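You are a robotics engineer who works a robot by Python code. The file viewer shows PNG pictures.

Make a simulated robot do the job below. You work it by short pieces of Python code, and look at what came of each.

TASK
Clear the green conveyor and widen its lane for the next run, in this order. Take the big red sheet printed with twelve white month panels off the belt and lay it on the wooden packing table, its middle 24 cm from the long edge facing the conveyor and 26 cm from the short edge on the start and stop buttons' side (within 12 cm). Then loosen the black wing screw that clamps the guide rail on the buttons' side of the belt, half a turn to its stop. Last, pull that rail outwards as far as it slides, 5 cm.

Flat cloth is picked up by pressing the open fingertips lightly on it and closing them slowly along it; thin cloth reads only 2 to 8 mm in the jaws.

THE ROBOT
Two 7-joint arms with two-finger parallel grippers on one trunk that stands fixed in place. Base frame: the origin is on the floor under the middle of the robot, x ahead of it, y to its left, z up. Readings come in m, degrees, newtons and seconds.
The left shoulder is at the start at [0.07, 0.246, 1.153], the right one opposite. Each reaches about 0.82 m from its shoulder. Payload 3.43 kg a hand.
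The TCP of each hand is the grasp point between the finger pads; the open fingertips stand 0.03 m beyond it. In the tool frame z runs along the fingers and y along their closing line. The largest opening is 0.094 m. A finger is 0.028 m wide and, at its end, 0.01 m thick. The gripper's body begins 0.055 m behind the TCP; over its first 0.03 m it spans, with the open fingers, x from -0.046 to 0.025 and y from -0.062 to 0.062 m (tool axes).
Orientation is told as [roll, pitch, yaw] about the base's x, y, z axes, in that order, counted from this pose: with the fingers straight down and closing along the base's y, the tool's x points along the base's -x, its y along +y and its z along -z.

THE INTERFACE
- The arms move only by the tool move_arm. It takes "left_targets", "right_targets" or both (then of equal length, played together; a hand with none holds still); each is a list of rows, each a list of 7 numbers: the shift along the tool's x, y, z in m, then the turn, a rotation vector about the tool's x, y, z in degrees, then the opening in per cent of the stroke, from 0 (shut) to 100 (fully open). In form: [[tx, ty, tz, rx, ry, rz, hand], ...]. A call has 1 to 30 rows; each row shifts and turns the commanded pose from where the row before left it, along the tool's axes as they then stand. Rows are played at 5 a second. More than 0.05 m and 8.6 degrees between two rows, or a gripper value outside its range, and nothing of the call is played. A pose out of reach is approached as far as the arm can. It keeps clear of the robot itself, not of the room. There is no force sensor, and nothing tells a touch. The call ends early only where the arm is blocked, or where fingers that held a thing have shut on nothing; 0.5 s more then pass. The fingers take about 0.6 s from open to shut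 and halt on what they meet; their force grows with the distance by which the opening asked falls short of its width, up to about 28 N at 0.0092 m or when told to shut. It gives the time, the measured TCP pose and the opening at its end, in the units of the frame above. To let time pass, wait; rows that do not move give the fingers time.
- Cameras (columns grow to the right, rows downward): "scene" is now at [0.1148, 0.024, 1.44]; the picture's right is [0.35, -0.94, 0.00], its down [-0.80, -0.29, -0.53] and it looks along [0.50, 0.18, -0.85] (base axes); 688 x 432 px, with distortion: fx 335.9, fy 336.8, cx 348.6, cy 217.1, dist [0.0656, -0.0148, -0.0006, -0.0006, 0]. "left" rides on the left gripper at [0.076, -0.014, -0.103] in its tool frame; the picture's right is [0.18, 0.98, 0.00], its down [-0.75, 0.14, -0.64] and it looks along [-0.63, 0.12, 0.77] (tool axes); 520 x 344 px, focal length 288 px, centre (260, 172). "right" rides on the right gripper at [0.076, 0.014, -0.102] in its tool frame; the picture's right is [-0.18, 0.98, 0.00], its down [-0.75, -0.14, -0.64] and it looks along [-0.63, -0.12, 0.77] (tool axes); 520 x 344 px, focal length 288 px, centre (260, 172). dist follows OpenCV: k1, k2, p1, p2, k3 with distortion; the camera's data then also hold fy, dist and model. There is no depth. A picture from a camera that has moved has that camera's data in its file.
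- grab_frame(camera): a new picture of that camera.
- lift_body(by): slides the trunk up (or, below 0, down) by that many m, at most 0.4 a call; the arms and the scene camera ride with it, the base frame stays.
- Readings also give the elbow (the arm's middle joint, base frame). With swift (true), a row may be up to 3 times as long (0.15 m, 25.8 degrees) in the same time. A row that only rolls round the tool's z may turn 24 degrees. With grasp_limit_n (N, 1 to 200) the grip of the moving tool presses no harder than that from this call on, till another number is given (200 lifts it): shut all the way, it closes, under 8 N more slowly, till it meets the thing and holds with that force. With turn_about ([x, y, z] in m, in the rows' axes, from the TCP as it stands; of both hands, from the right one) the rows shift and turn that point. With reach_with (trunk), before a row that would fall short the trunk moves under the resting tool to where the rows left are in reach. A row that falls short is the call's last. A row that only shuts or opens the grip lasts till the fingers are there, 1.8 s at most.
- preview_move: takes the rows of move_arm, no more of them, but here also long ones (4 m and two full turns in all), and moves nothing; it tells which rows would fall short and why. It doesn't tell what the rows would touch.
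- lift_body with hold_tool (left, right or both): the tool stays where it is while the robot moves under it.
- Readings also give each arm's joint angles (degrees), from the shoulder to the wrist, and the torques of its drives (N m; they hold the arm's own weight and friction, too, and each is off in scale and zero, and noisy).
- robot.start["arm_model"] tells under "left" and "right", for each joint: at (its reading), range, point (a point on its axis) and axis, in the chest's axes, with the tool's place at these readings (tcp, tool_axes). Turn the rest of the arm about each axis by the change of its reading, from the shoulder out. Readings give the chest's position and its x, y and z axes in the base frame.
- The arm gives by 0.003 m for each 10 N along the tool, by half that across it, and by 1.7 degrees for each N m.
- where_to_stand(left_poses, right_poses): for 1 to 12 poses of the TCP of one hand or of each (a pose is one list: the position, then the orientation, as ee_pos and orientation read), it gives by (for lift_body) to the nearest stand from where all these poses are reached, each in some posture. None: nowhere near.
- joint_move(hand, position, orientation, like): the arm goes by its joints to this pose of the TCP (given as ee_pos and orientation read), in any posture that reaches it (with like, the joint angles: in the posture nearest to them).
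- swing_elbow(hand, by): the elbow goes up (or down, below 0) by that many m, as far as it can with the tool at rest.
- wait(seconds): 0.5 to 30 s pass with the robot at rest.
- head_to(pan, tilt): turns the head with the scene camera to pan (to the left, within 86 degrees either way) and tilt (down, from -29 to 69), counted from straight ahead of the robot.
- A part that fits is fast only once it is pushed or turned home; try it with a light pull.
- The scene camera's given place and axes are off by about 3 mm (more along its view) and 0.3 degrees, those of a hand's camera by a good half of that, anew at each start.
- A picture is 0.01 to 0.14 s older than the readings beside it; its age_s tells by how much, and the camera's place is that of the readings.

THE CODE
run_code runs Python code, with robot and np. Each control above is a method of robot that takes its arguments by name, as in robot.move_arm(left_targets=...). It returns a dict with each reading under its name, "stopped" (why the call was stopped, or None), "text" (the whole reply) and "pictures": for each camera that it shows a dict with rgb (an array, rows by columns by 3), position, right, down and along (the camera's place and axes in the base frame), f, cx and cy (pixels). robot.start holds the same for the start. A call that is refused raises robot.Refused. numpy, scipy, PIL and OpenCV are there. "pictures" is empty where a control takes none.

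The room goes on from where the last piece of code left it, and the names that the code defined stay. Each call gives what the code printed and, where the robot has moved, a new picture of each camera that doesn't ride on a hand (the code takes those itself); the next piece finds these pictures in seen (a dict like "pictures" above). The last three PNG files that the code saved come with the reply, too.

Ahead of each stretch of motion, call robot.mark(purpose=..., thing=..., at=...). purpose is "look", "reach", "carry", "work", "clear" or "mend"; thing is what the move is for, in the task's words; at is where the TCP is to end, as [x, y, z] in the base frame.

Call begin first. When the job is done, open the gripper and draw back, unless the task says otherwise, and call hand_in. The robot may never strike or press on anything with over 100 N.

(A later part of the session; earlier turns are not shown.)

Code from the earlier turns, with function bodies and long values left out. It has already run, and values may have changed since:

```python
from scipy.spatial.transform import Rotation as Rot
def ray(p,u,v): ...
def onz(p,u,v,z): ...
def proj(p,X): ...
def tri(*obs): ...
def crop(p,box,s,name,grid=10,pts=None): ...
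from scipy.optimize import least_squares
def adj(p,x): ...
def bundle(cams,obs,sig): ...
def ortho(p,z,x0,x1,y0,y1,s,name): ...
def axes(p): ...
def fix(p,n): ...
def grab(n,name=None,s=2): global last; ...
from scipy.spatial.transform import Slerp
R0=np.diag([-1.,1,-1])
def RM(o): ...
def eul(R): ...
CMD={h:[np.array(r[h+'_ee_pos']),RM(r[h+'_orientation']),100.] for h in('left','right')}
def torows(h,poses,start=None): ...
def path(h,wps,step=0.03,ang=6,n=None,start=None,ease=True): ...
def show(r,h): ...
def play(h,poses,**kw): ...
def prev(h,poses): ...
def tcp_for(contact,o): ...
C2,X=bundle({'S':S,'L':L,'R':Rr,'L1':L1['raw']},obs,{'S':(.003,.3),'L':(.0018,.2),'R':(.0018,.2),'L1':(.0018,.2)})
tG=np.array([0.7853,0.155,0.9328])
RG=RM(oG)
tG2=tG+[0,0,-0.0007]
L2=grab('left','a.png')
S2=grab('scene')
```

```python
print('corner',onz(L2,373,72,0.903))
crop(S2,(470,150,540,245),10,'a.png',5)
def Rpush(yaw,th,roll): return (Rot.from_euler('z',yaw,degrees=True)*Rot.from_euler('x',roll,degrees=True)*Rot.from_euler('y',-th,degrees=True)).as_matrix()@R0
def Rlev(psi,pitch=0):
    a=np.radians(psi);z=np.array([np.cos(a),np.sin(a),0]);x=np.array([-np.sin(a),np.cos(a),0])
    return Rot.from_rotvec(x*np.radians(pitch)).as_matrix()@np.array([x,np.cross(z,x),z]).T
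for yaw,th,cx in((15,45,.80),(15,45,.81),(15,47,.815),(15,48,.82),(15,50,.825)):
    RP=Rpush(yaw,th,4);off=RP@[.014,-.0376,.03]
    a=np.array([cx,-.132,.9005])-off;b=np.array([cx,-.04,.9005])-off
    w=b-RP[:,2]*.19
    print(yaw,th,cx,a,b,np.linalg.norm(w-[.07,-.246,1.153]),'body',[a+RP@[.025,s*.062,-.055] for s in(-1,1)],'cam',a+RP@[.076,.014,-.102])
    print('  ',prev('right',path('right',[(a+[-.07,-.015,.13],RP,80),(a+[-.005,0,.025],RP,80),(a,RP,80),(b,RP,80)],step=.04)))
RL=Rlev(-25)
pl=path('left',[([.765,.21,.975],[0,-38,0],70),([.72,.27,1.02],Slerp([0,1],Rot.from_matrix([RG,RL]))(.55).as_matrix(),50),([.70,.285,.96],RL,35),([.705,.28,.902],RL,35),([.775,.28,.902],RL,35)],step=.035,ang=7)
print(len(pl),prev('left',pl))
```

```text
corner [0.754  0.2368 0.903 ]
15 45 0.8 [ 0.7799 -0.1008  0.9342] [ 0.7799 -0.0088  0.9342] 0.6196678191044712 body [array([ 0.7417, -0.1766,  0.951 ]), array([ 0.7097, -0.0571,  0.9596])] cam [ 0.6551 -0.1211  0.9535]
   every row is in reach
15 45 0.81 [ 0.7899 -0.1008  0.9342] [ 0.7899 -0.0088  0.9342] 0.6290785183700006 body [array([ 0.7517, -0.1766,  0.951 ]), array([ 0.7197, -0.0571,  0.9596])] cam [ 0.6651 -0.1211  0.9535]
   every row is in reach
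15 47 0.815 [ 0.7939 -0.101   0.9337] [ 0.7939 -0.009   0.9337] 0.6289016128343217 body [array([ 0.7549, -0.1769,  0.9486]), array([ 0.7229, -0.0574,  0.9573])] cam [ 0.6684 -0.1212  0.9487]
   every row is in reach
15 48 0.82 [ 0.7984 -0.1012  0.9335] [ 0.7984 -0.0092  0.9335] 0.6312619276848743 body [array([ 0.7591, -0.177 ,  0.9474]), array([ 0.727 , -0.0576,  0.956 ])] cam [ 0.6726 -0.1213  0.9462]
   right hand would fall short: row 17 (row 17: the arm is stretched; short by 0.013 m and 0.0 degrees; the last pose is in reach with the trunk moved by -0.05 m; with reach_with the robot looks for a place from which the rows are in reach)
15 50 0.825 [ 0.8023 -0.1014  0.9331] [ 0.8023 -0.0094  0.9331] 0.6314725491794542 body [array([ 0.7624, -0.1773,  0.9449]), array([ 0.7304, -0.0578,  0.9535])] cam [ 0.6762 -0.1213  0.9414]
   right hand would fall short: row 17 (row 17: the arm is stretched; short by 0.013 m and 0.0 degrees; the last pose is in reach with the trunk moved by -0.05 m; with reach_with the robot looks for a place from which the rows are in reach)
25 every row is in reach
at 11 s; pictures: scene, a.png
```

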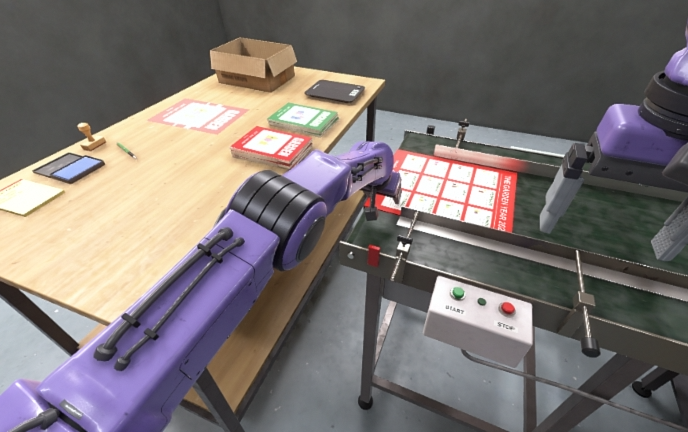

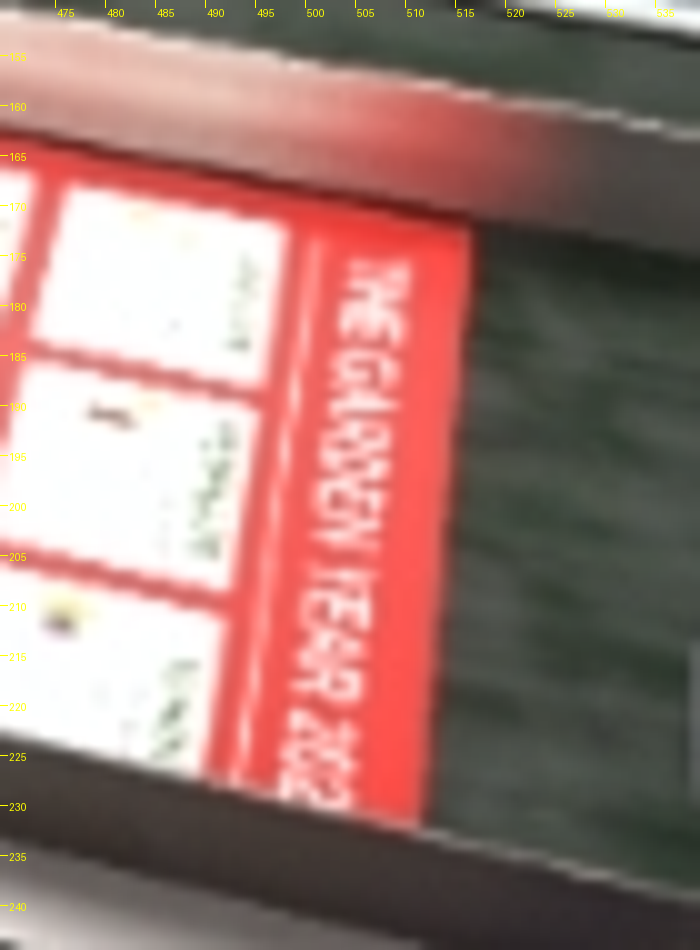

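```python
print('trail',onz(S2,511.5,231,.903),onz(S2,517,172.5,.903))
def play2(pl,pr,**kw):
    r=robot.move_arm(left_targets=torows('left',pl),right_targets=torows('right',pr),**kw)
    CMD['left']=list(pl[-1]);CMD['right']=list(pr[-1]);show(r,'left');show(r,'right')
    print([l for l in r['text'].split('\n') if not l.startswith(('time','left_','right_','trunk travel','chest','head pan'))])
    return r
RP=Rpush(13,44,4);offP=RP@[.014,-.0376,.03]
aP=np.array([.802,-.128,.9005])-offP
pl=path('left',[([.768,.205,.972],[0,-38,0],70),([.715,.27,1.01],Slerp([0,1],Rot.from_matrix([RG,RL]))(.55).as_matrix(),50),([.695,.287,.95],RL,30),([.70,.285,.903],RL,30)],n=24)
pr=path('right',[(aP+[-.08,-.012,.135],Rpush(10,33,3),82),(aP+[-.004,0,.022],RP,80)],n=24)
print(robot.preview_move(left_targets=torows('left',pl),right_targets=torows('right',pr))['text'],max(np.linalg.norm(x[3:6]) for x in torows('left',pl)))
print('left cam',[tuple(np.round(p+R@[.076,-.014,-.103],3)) for p,R,g in pl[::2]])
robot.mark(purpose='reach',thing='big red sheet',at=aP.tolist())
r=play2(pl,pr)
L3=grab('left','a.png');R3=grab('right','b.png');S3=grab('scene','c.png')
```

```text
trail [ 0.7915 -0.1161  0.903 ] [ 1.0465 -0.1197  0.903 ]
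every row is in reach 6.69194269996618
left cam [(np.float64(0.654), np.float64(0.191), np.float64(0.987)), (np.float64(0.641), np.float64(0.193), np.float64(1.007)), (np.float64(0.627), np.float64(0.208), np.float64(1.006)), (np.float64(0.614), np.float64(0.234), np.float64(1.003)), (np.float64(0.605), np.float64(0.267), np.float64(0.999)), (np.float64(0.601), np.float64(0.301), np.float64(0.994)), (np.float64(0.601), np.float64(0.33), np.float64(0.988)), (np.float64(0.605), np.float64(0.353), np.float64(0.98)), (np.float64(0.612), np.float64(0.373), np.float64(0.967)), (np.float64(0.621), np.float64(0.388), np.float64(0.953)), (np.float64(0.631), np.float64(0.398), np.float64(0.939)), (np.float64(0.636), np.float64(0.398), np.float64(0.908))]
t 16.6 stopped None | pos [0.6999, 0.2839, 0.9017] ori [89.9, 0.1, -115.2] w 0.0277 | cmd [0.7   0.285 0.903]
   q [99.6, 0.8, -19.3, 73.9, -55.3, 90.4, -87.8] tau [17.14, -1.54, -2.54, -4.53, 0.45, 0.64, -0.04] elbow [0.3581, 0.2612, 1.1754] chest z 1.1535
t 16.6 stopped None | pos [0.7789, -0.0954, 0.9558] ori [5.7, -43.6, 8.8] w 0.075 | cmd [ 0.7796 -0.096   0.9564]
   q [106.5, 0.5, 27.2, 46.6, -30.6, -24.7, 22.4] tau [26.28, 0.68, 1.69, -9.09, 0.26, 0.58, 0.04] elbow [0.3552, -0.2389, 1.2108] chest z 1.1535
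["left joints allow a turn about the tool's z of: [100.0, -270.0]", "right joints allow a turn about the tool's z of: [190.0, -210.0]"]
at 17 s; pictures: scene, a.png, b.png, c.png
```

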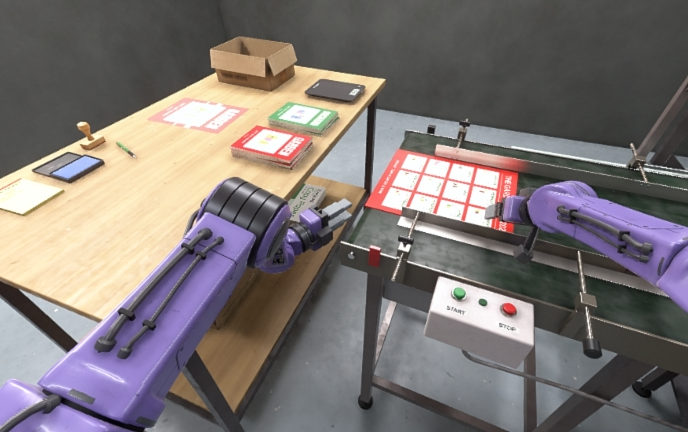

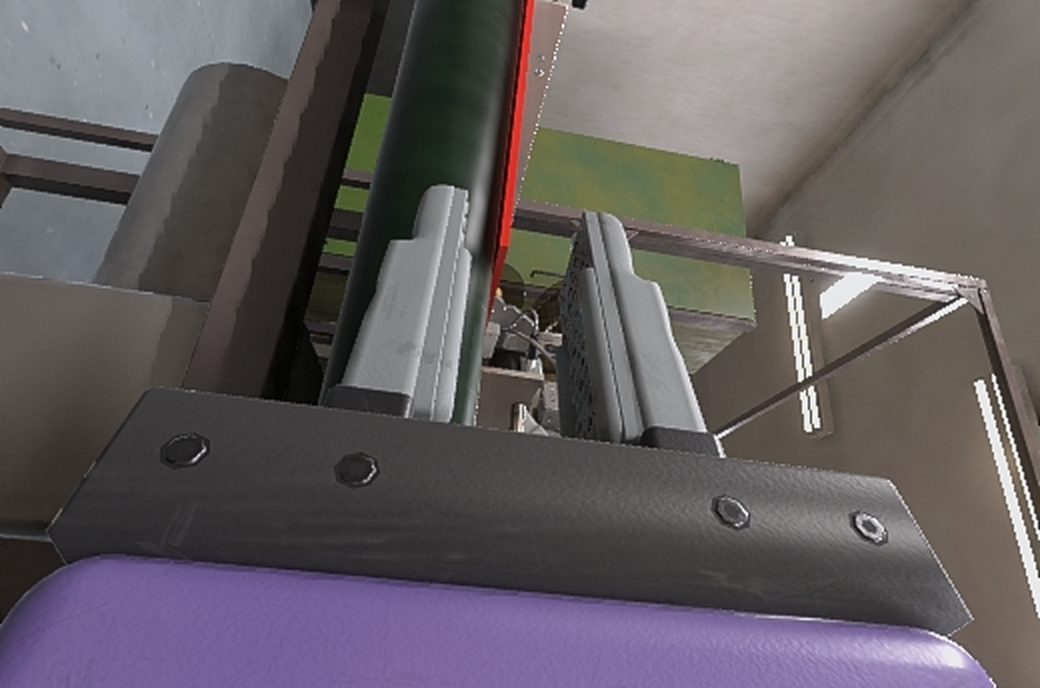

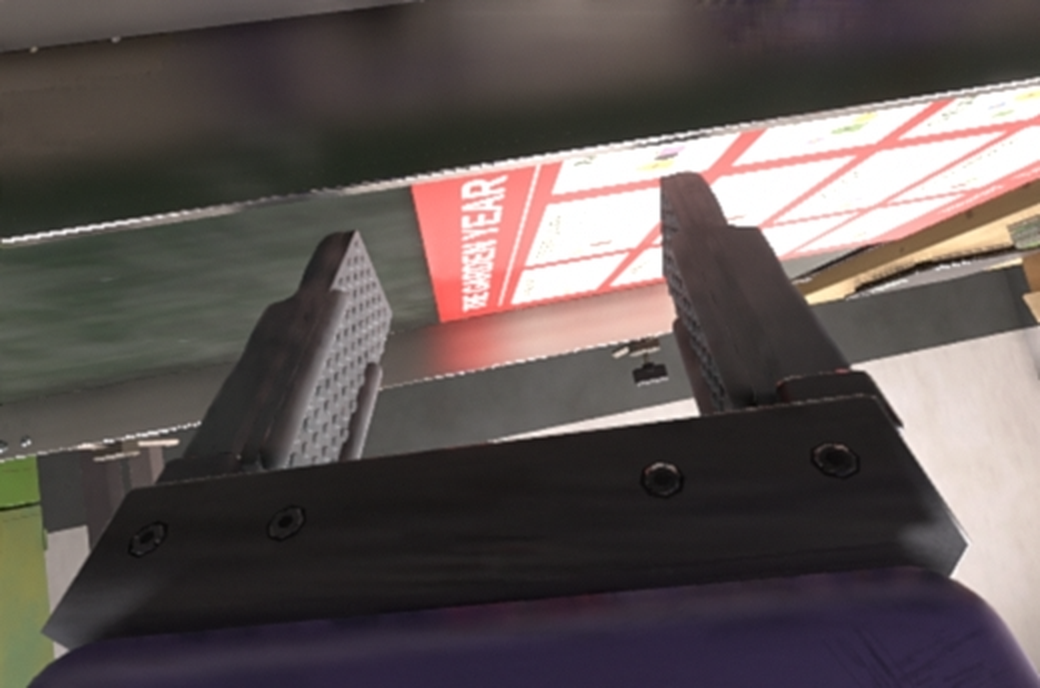

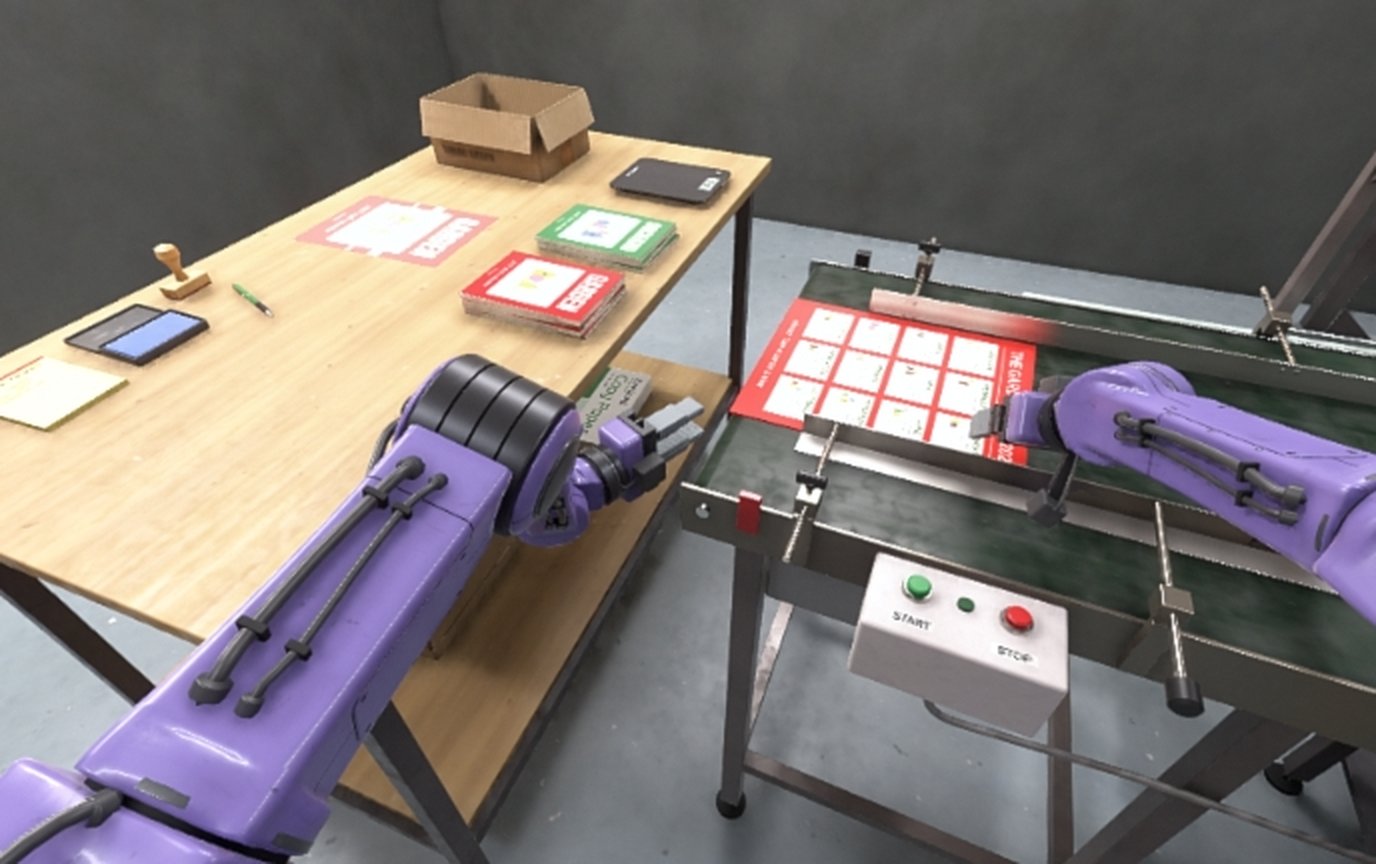

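```python
print(onz(R3,206,93,.903),aP)
robot.mark(purpose='work',thing='big red sheet',at=(aP+[0,.088,0]).tolist())
r=play('right',[(aP+d,RP,80) for d in ([-.002,0,.011],[0,0,.003],[0,.001,0.0],[0,.006,0],[0,.013,0],[0,.02,0],[0,.026,0])])
R3=grab('right','a.png');S3=grab('scene');ortho(S3,0.903,0.5,1.2,-0.3,0.5,1300,'b.png')
```

```text
[ 0.8253 -0.1142  0.903 ] [ 0.7836 -0.096   0.9344]
t 18.4 stopped None | pos [0.7843, -0.0708, 0.9346] ori [5.5, -43.6, 8.8] w 0.0753 | cmd [ 0.7836 -0.07    0.9344]
   q [101.1, -4.1, 26.6, 38.8, -29.7, -26.1, 23.6] tau [26.47, -0.73, 2.0, -8.27, 0.38, 0.61, 0.08] elbow [0.3576, -0.2128, 1.1811] chest z 1.1535
["right joints allow a turn about the tool's z of: [180.0, -210.0]"]
at 18 s; pictures: scene, a.png, b.png
```

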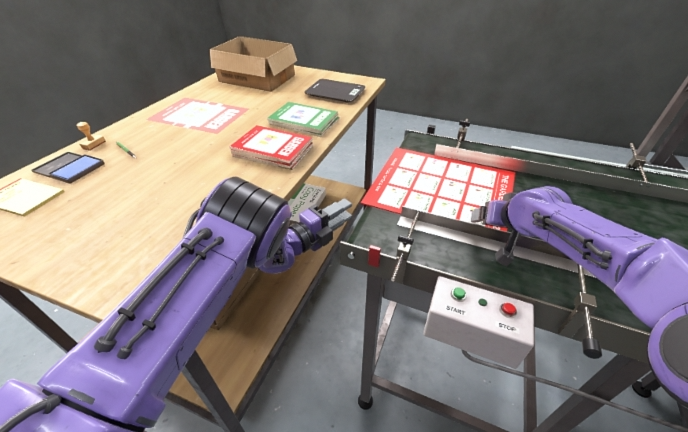

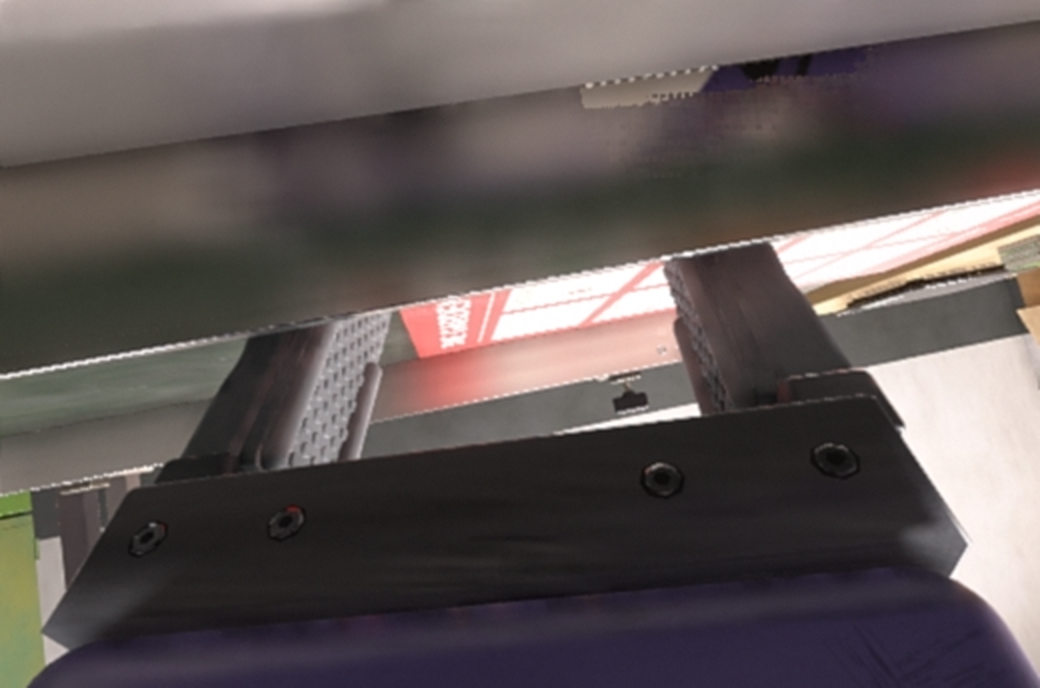

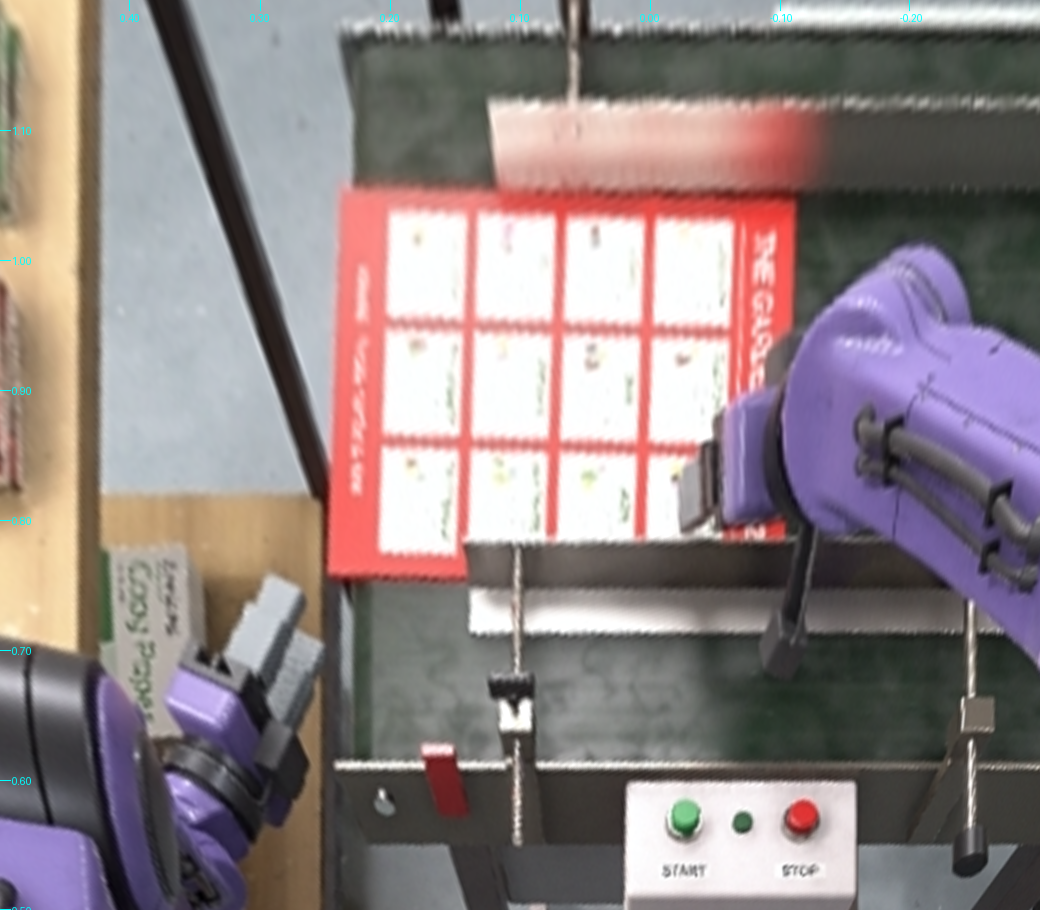

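```python
for seg in ((.033,.041,.049),(.056,.063,.070),(.077,.083,.088)):
    r=play('right',[(aP+[0,d,-.0003],RP,80) for d in seg])
    lag=CMD['right'][0][1]-r['right_ee_pos'][1]
    if lag>.004 or r['stopped']: print('lag',lag);break
L3=grab('left','a.png');S3=grab('scene');ortho(S3,0.903,0.5,1.2,-0.3,0.5,1300,'b.png')
```

```text
t 19.6 stopped None | pos [0.7833, -0.0506, 0.9333] ori [4.9, -43.9, 9.4] w 0.0757 | cmd [ 0.7836 -0.047   0.9341]
   q [99.5, -7.2, 25.7, 35.2, -29.3, -27.6, 25.4] tau [25.07, -3.5, 3.56, -8.67, 0.62, 0.94, -0.04] elbow [0.3556, -0.1957, 1.1743] chest z 1.1533
["right joints allow a turn about the tool's z of: [170.0, -210.0]"]
t 20.7 stopped None | pos [0.7816, -0.0317, 0.9355] ori [4.9, -43.9, 9.0] w 0.0762 | cmd [ 0.7836 -0.026   0.9341]
   q [97.1, -10.5, 25.4, 29.7, -28.4, -30.7, 27.4] tau [24.39, -6.13, 3.32, -8.44, 0.66, 1.28, -0.13] elbow [0.3525, -0.1818, 1.1623] chest z 1.1528
["right joints allow a turn about the tool's z of: [160.0, -210.0]"]
lag 0.005696788088640152
at 21 s; pictures: scene, a.png, b.png
```

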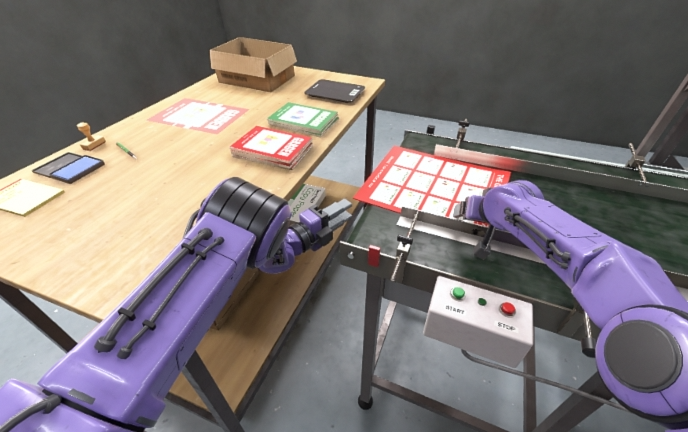

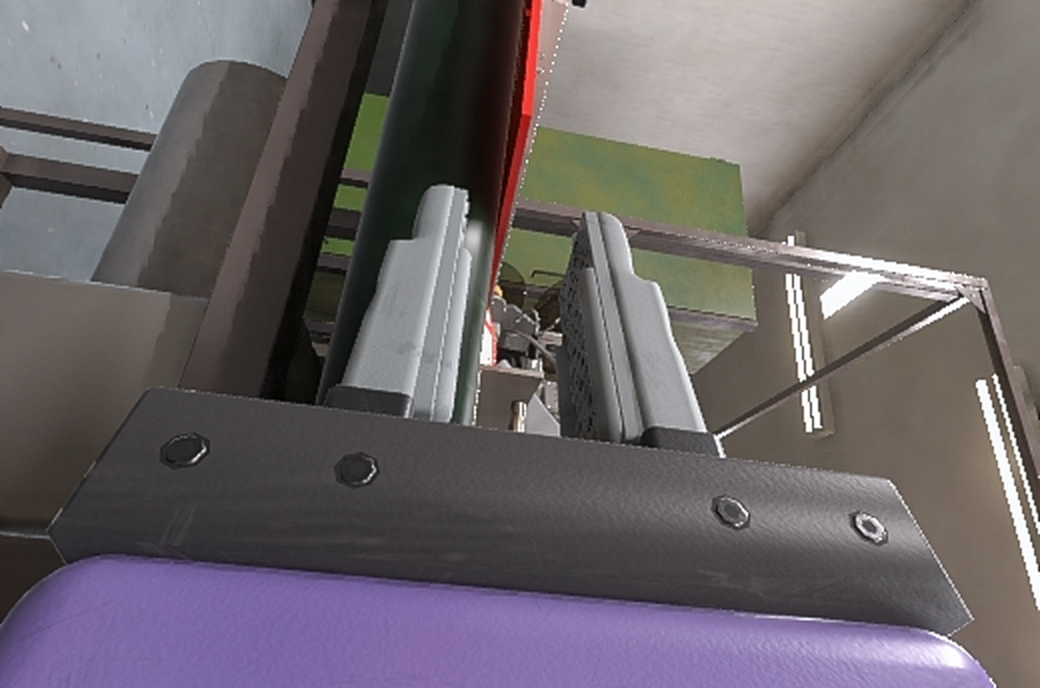

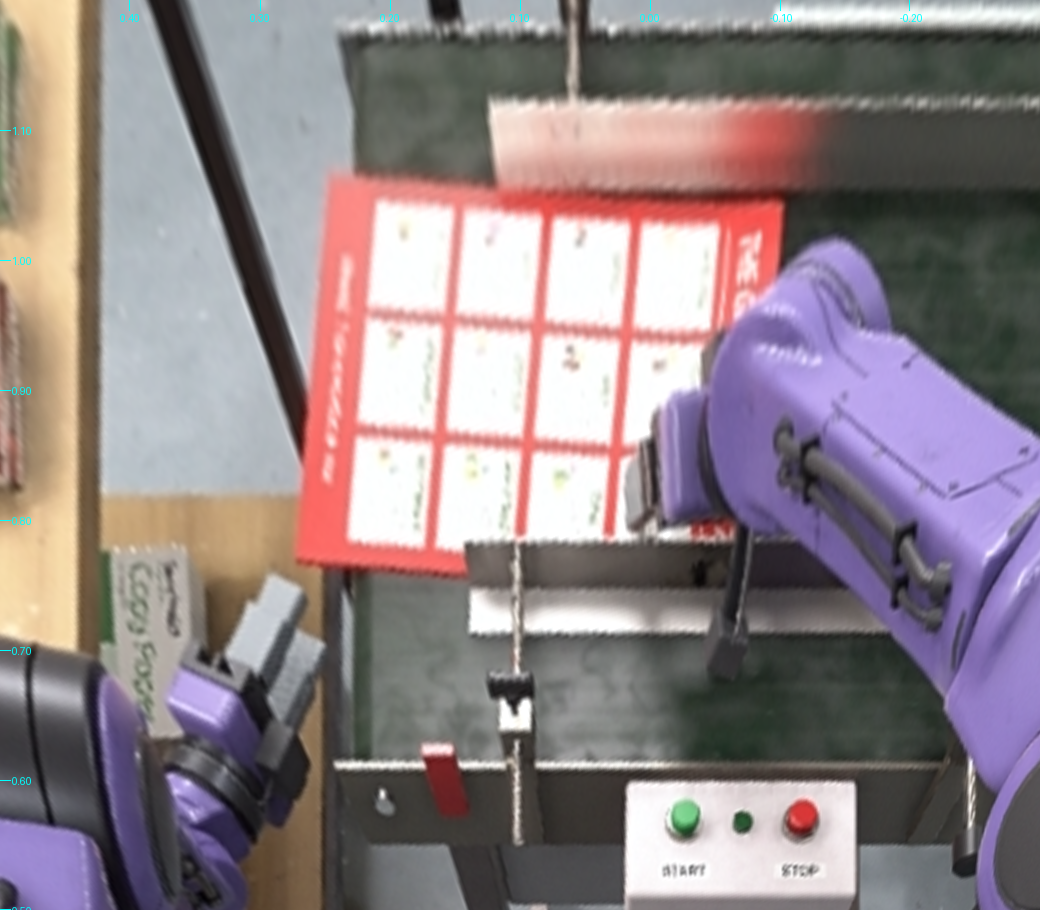

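```python
R3=grab('right','a.png');crop(L3,(215,0,305,220),6,'b.png');crop(S3,(340,130,530,250),7,'c.png')
```

```text
at 21 s; pictures: a.png, b.png, c.png
```

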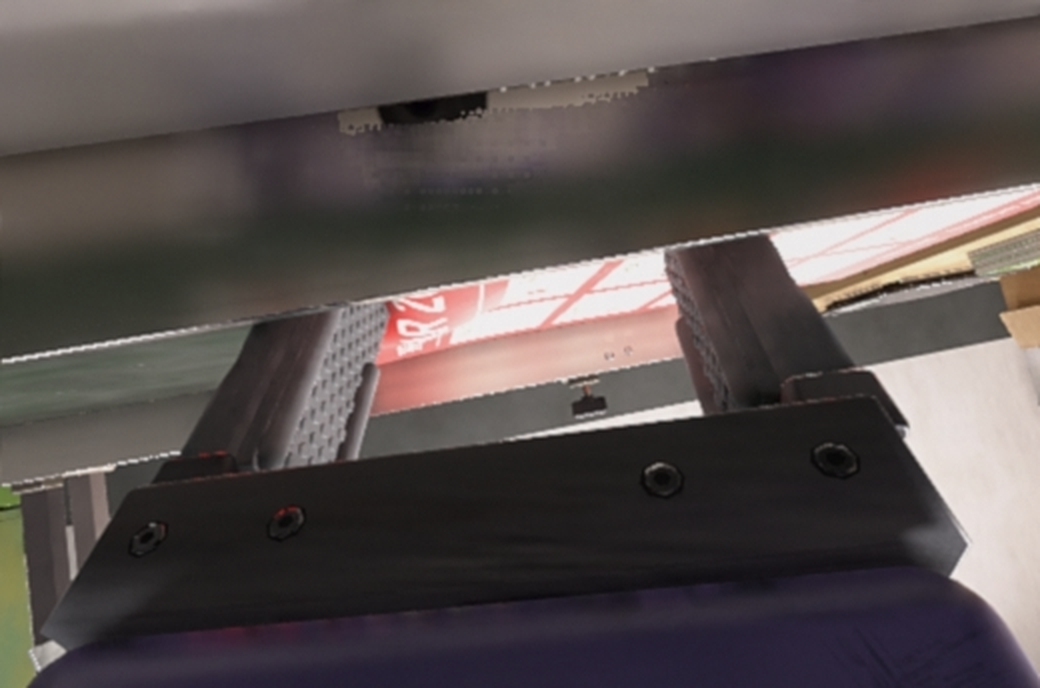

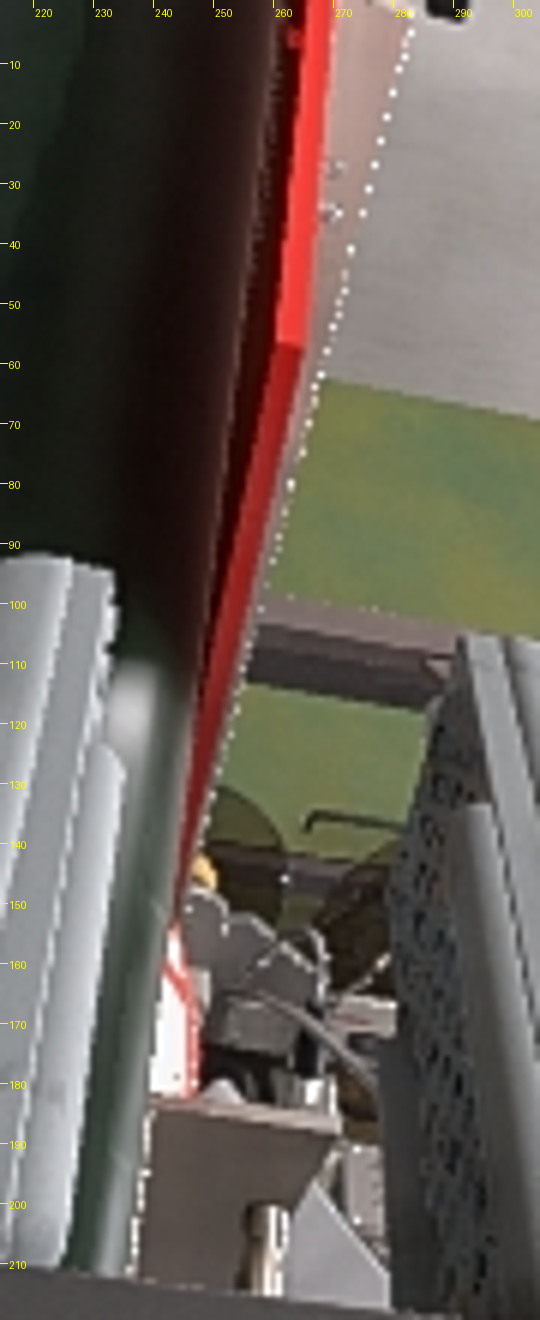

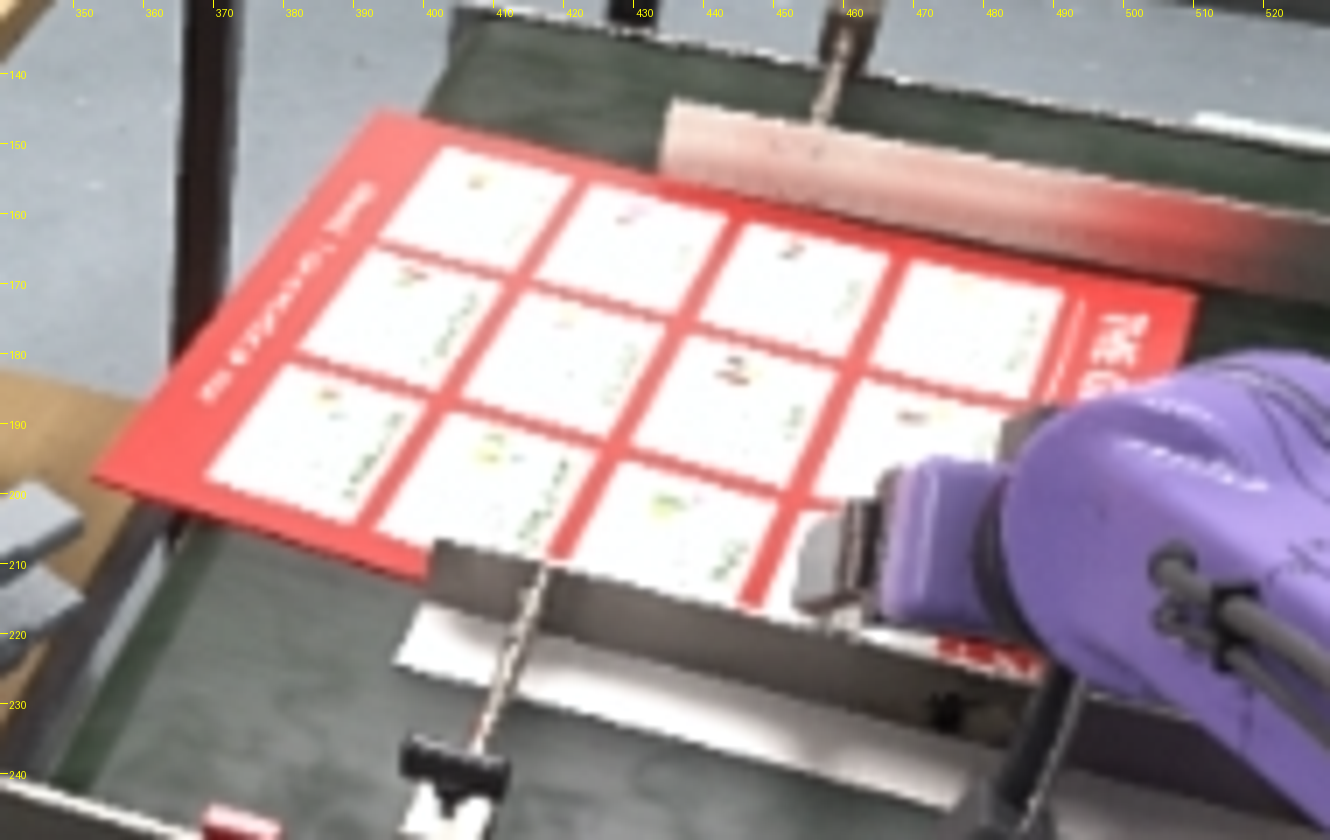

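```python
print('corner',tri((L3,265,57.5),(S3,352.5,197.8)))
print('far corner',onz(S3,393.5,145,.903))
# roller: tangent lines in the y-z plane
def line(p,u,v):
    o,d=ray(p,u,v);d=d[1:]/np.linalg.norm(d[1:]);return o[1:],np.array([-d[1],d[0]])
ls=[line(C2['L'],170.3,182),line(S3,363.5,207),line(L3,198,50),line(L3,233.5,165),line(C2['R'],495,108)]
s=least_squares(lambda x:[abs((x[:2]-o)@n)-x[2] for o,n in ls],[.212,.876,.024]);print(s.x,s.fun)
crop(L3,(150,0,305,220),5,'b.png',pts=[[x,.212,z] for x in(.7,.75,.8,.85,.9) for z in(.85,.9)])
```

```text
corner (array([0.7692, 0.2727, 0.9025]), [0.0001, 0.0001])
far corner [1.0661 0.2476 0.903 ]
[0.2194 0.8749 0.02  ] [-0.0027  0.0025  0.0008 -0.0008  0.0002]
at 21 s; pictures: b.png
```

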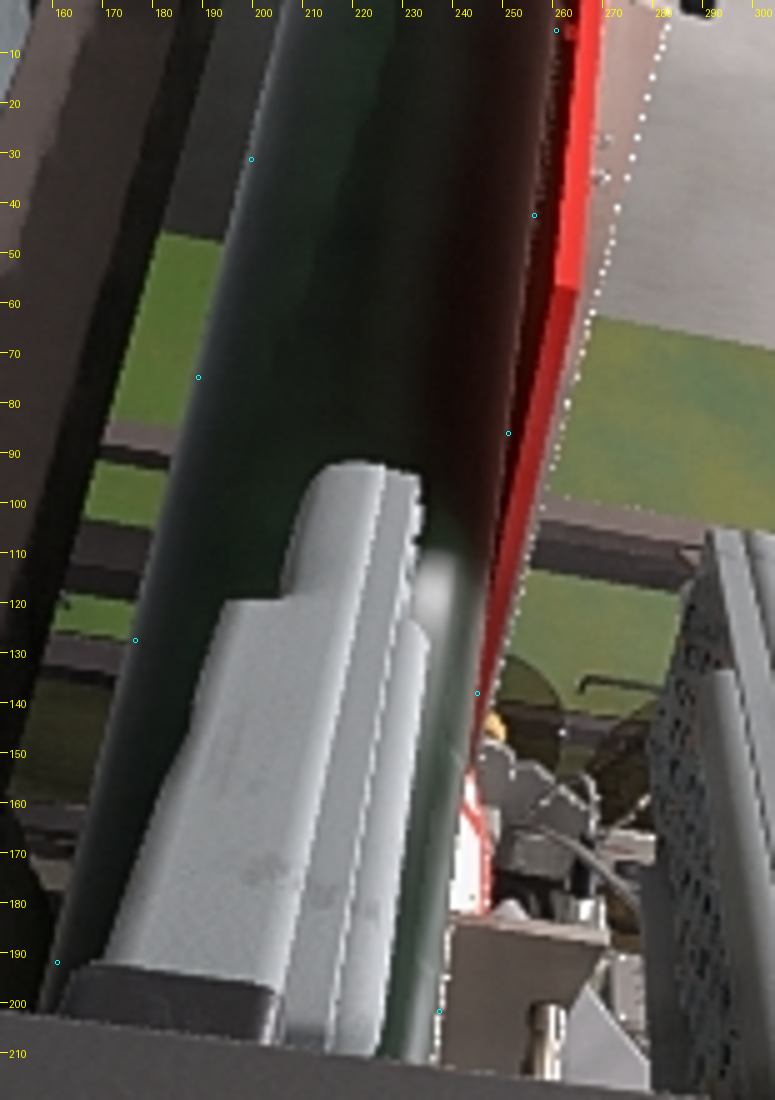

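```python
RL=Rlev(-26);tL=np.array([.797,.266,.9015])
ps=path('left',[([.75,.273,.902],RL,22),(tL,RL,16)],step=.018)
print(prev('left',ps))
robot.mark(purpose='reach',thing='big red sheet',at=tL.tolist())
r=play('left',ps)
L3=grab('left','a.png');S3=grab('scene');crop(S3,(290,150,430,270),8,'b.png')
```

```text
every row is in reach
t 23.1 stopped None | pos [0.797, 0.2648, 0.9009] ori [89.9, -0.1, -116.0] w 0.0156 | cmd [0.797  0.266  0.9015]
   q [80.6, 5.1, -17.1, 28.9, -51.1, 62.3, -64.7] tau [18.66, -0.22, -1.54, -7.18, 0.36, 0.57, 0.0] elbow [0.3508, 0.2804, 1.0788] chest z 1.1537
["left joints allow a turn about the tool's z of: [110.0, -240.0]"]
at 23 s; pictures: scene, a.png, b.png
```

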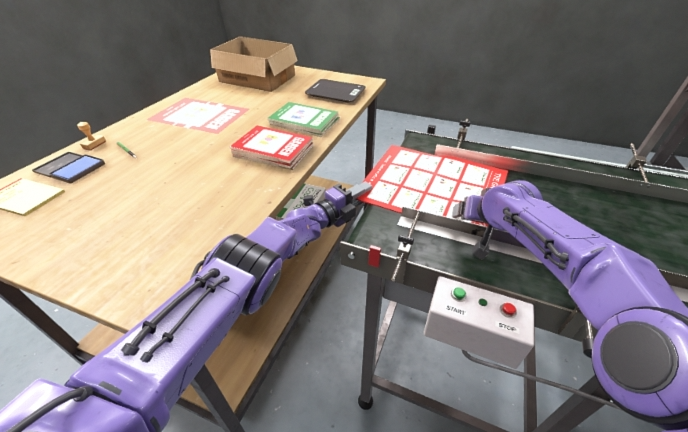

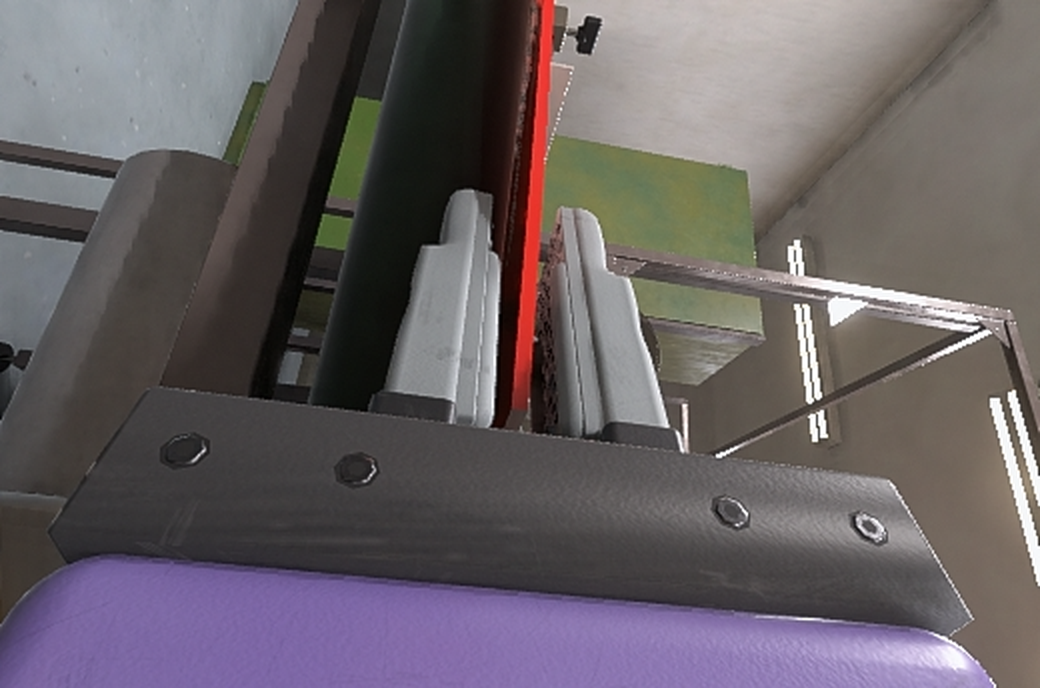

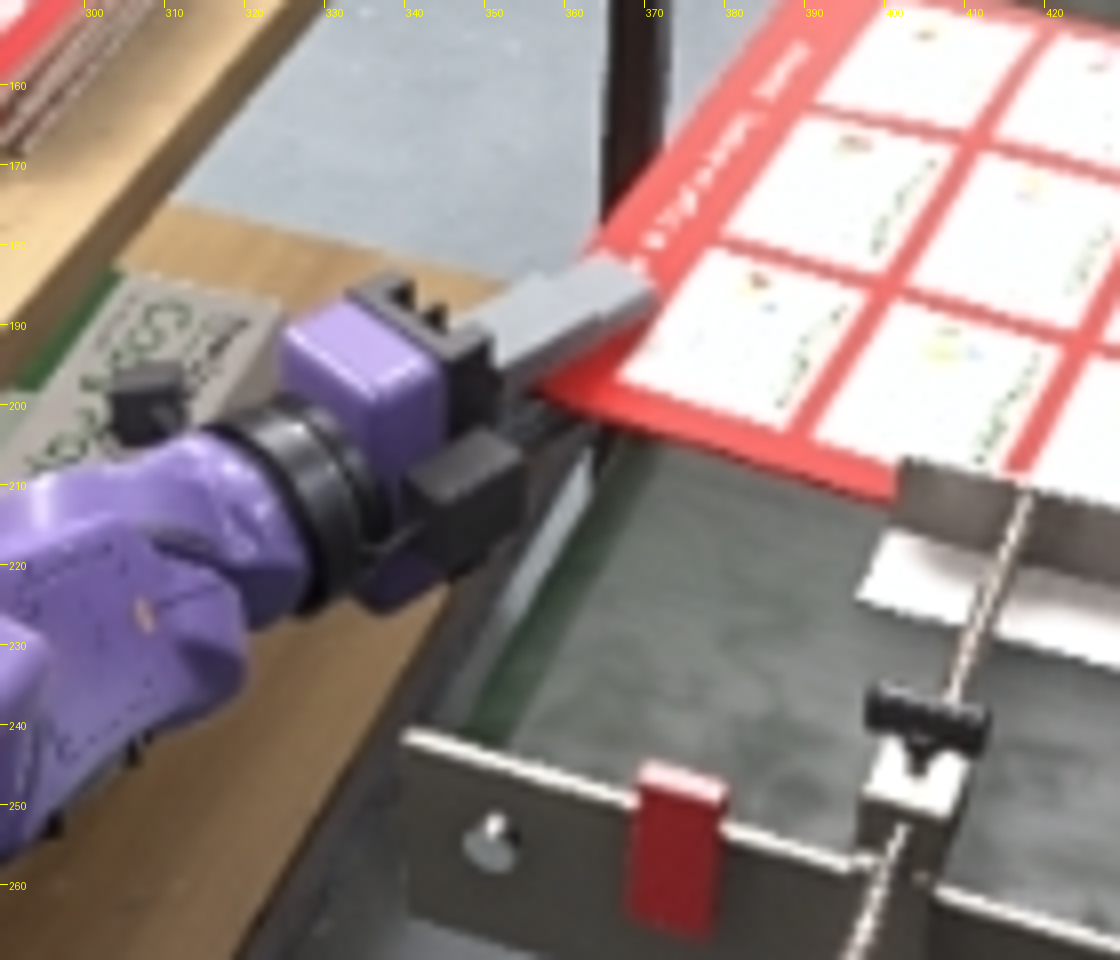

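```python
r=play('left',[(tL,RL,0)])
wR=np.array([.515,-.23,1.02])
robot.mark(purpose='clear',thing='big red sheet',at=wR.tolist())
c=CMD['right'][0]
ps=[(c+[0,-.012,.001],RP,80),(c+[-.001,-.025,.008],RP,80)]
ps+=path('right',[(c+[-.02,-.05,.07],Rpush(11,40,3),78),([.64,-.17,1.05],[0,-22,4],66),(wR,[0,-10,0],58)],start=ps[-1],step=.035)
print(prev('right',ps))
r=play('right',ps);show(r,'left')
L3=grab('left','a.png');S3=grab('scene');ortho(S3,0.903,0.5,1.2,-0.3,0.5,1300,'b.png');R4=grab('right','c.png')
```

```text
t 24.0 stopped None | pos [0.7972, 0.2644, 0.901] ori [89.9, -0.1, -116.1] w 0.0075 | cmd [0.797  0.266  0.9015]
   q [80.8, 5.1, -17.1, 29.2, -51.1, 62.4, -64.9] tau [19.28, -1.47, -1.21, -6.59, 0.37, 0.66, -0.1] elbow [0.3477, 0.2797, 1.0791] chest z 1.1537
["left joints allow a turn about the tool's z of: [110.0, -240.0]"]
every row is in reach
t 27.5 stopped None | pos [0.5141, -0.2321, 1.0199] ori [0.2, -10.2, -0.1] w 0.0542 | cmd [ 0.515 -0.23   1.02 ]
   q [153.4, 20.3, 15.2, 108.5, -23.9, -51.5, 43.0] tau [16.94, -1.33, 2.88, -7.74, 0.36, 0.03, 0.03] elbow [0.2161, -0.3378, 1.3826] chest z 1.1542
["right joints allow a turn about the tool's z of: [170.0, -250.0]"]
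t 27.5 stopped None | pos [0.7968, 0.2646, 0.9007] ori [89.9, -0.1, -116.1] w 0.0075 | cmd [0.797  0.266  0.9015]
   q [80.7, 5.1, -17.1, 29.2, -51.1, 62.5, -64.9] tau [19.39, -0.14, -1.48, -6.87, 0.58, 0.45, -0.04] elbow [0.3509, 0.2809, 1.0787] chest z 1.1542
at 27 s; pictures: scene, a.png, b.png, c.png
```

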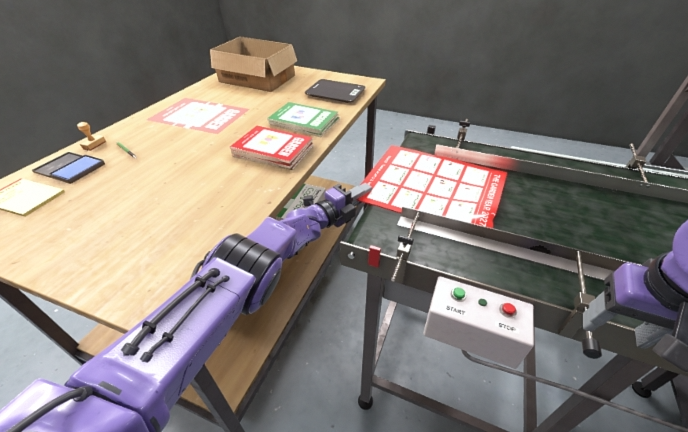

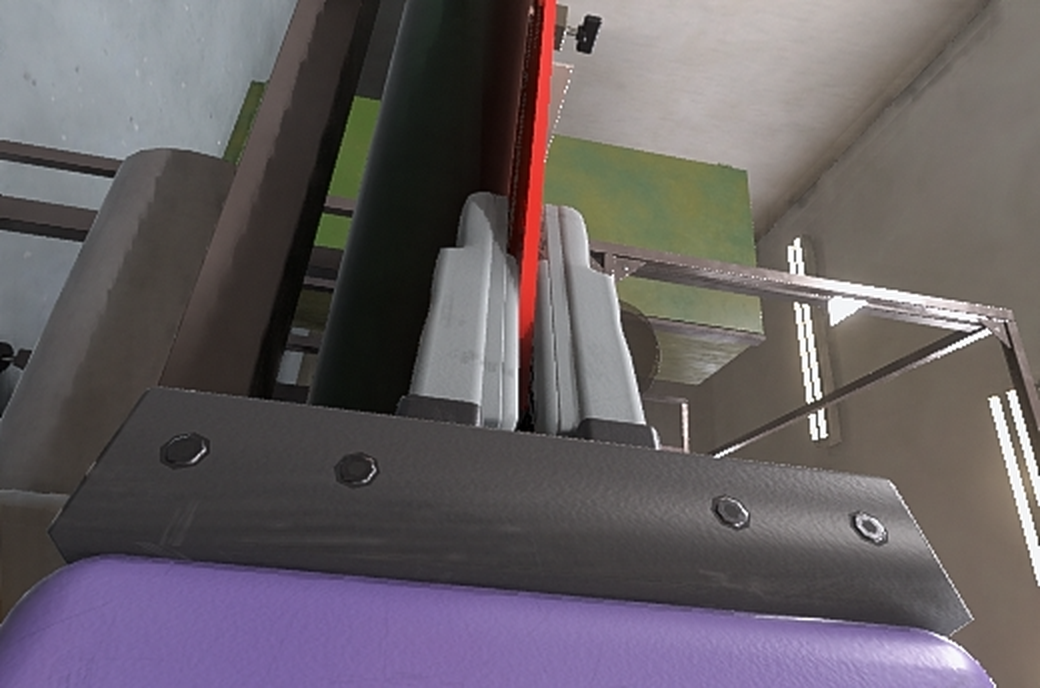

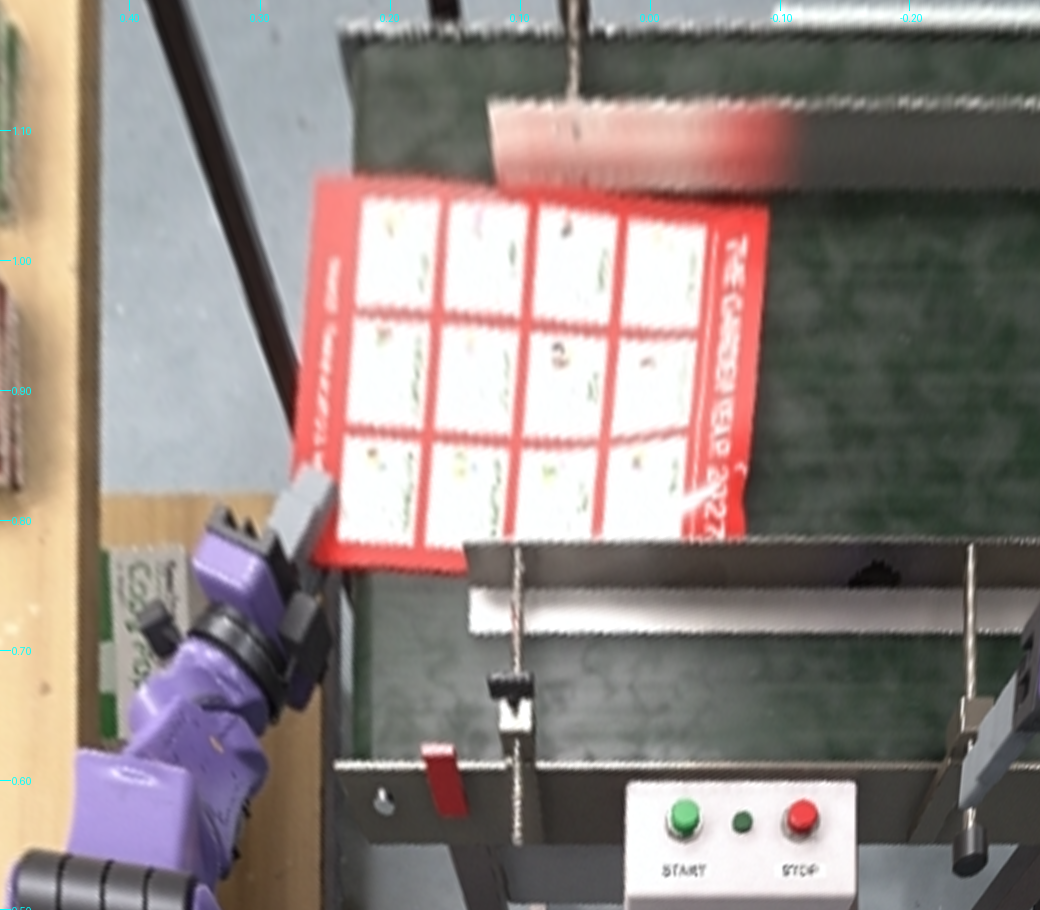

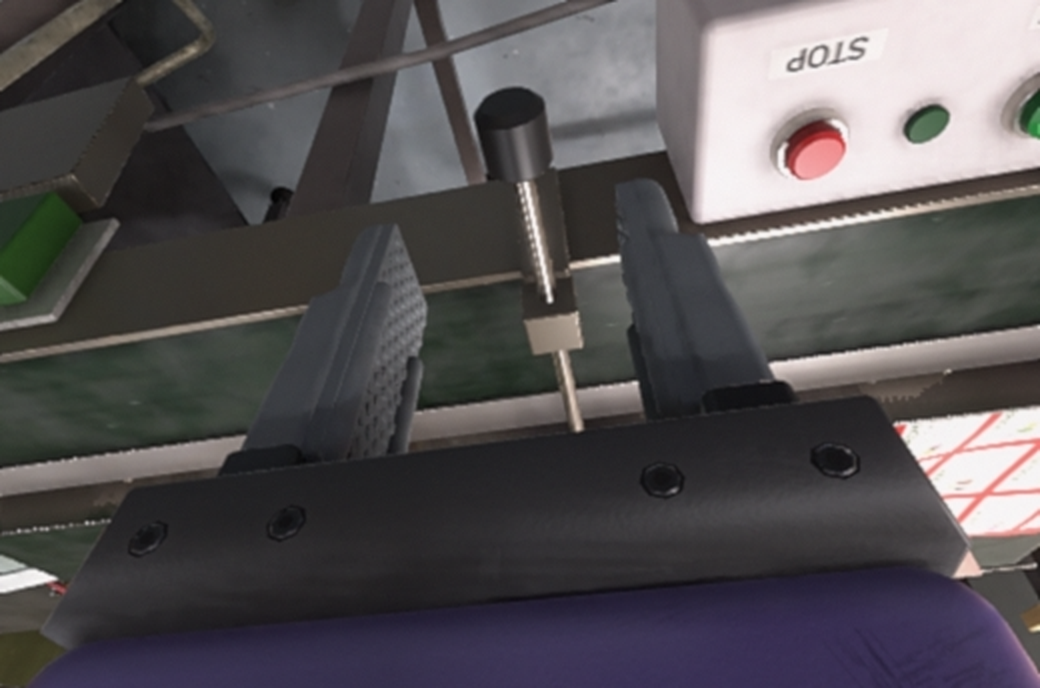

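```python
crop(S3,(420,160,530,250),10,'c.png')
robot.mark(purpose='carry',thing='big red sheet',at=[.39,.57,.92])
ps=path('left',[([.795,.285,.925],Rlev(-22),0),([.79,.33,1.0],Rlev(-20),0)],step=.016)
print(prev('left',ps))
r=play('left',ps)
L3=grab('left','a.png');S3=grab('scene');crop(S3,(260,90,540,270),5,'b.png')
```

```text
every row is in reach
t 29.9 stopped None | pos [0.7891, 0.3311, 0.9971] ori [89.5, 0.0, -110.1] w 0.0075 | cmd [0.79 0.33 1.  ]
   q [102.4, 5.3, -21.0, 54.7, -52.7, 67.1, -66.1] tau [19.89, -1.42, -2.38, -7.4, 0.67, 0.82, -0.03] elbow [0.3574, 0.2841, 1.1873] chest z 1.1536
["left joints allow a turn about the tool's z of: [160.0, -250.0]"]
at 30 s; pictures: scene, c.png, a.png, b.png
```

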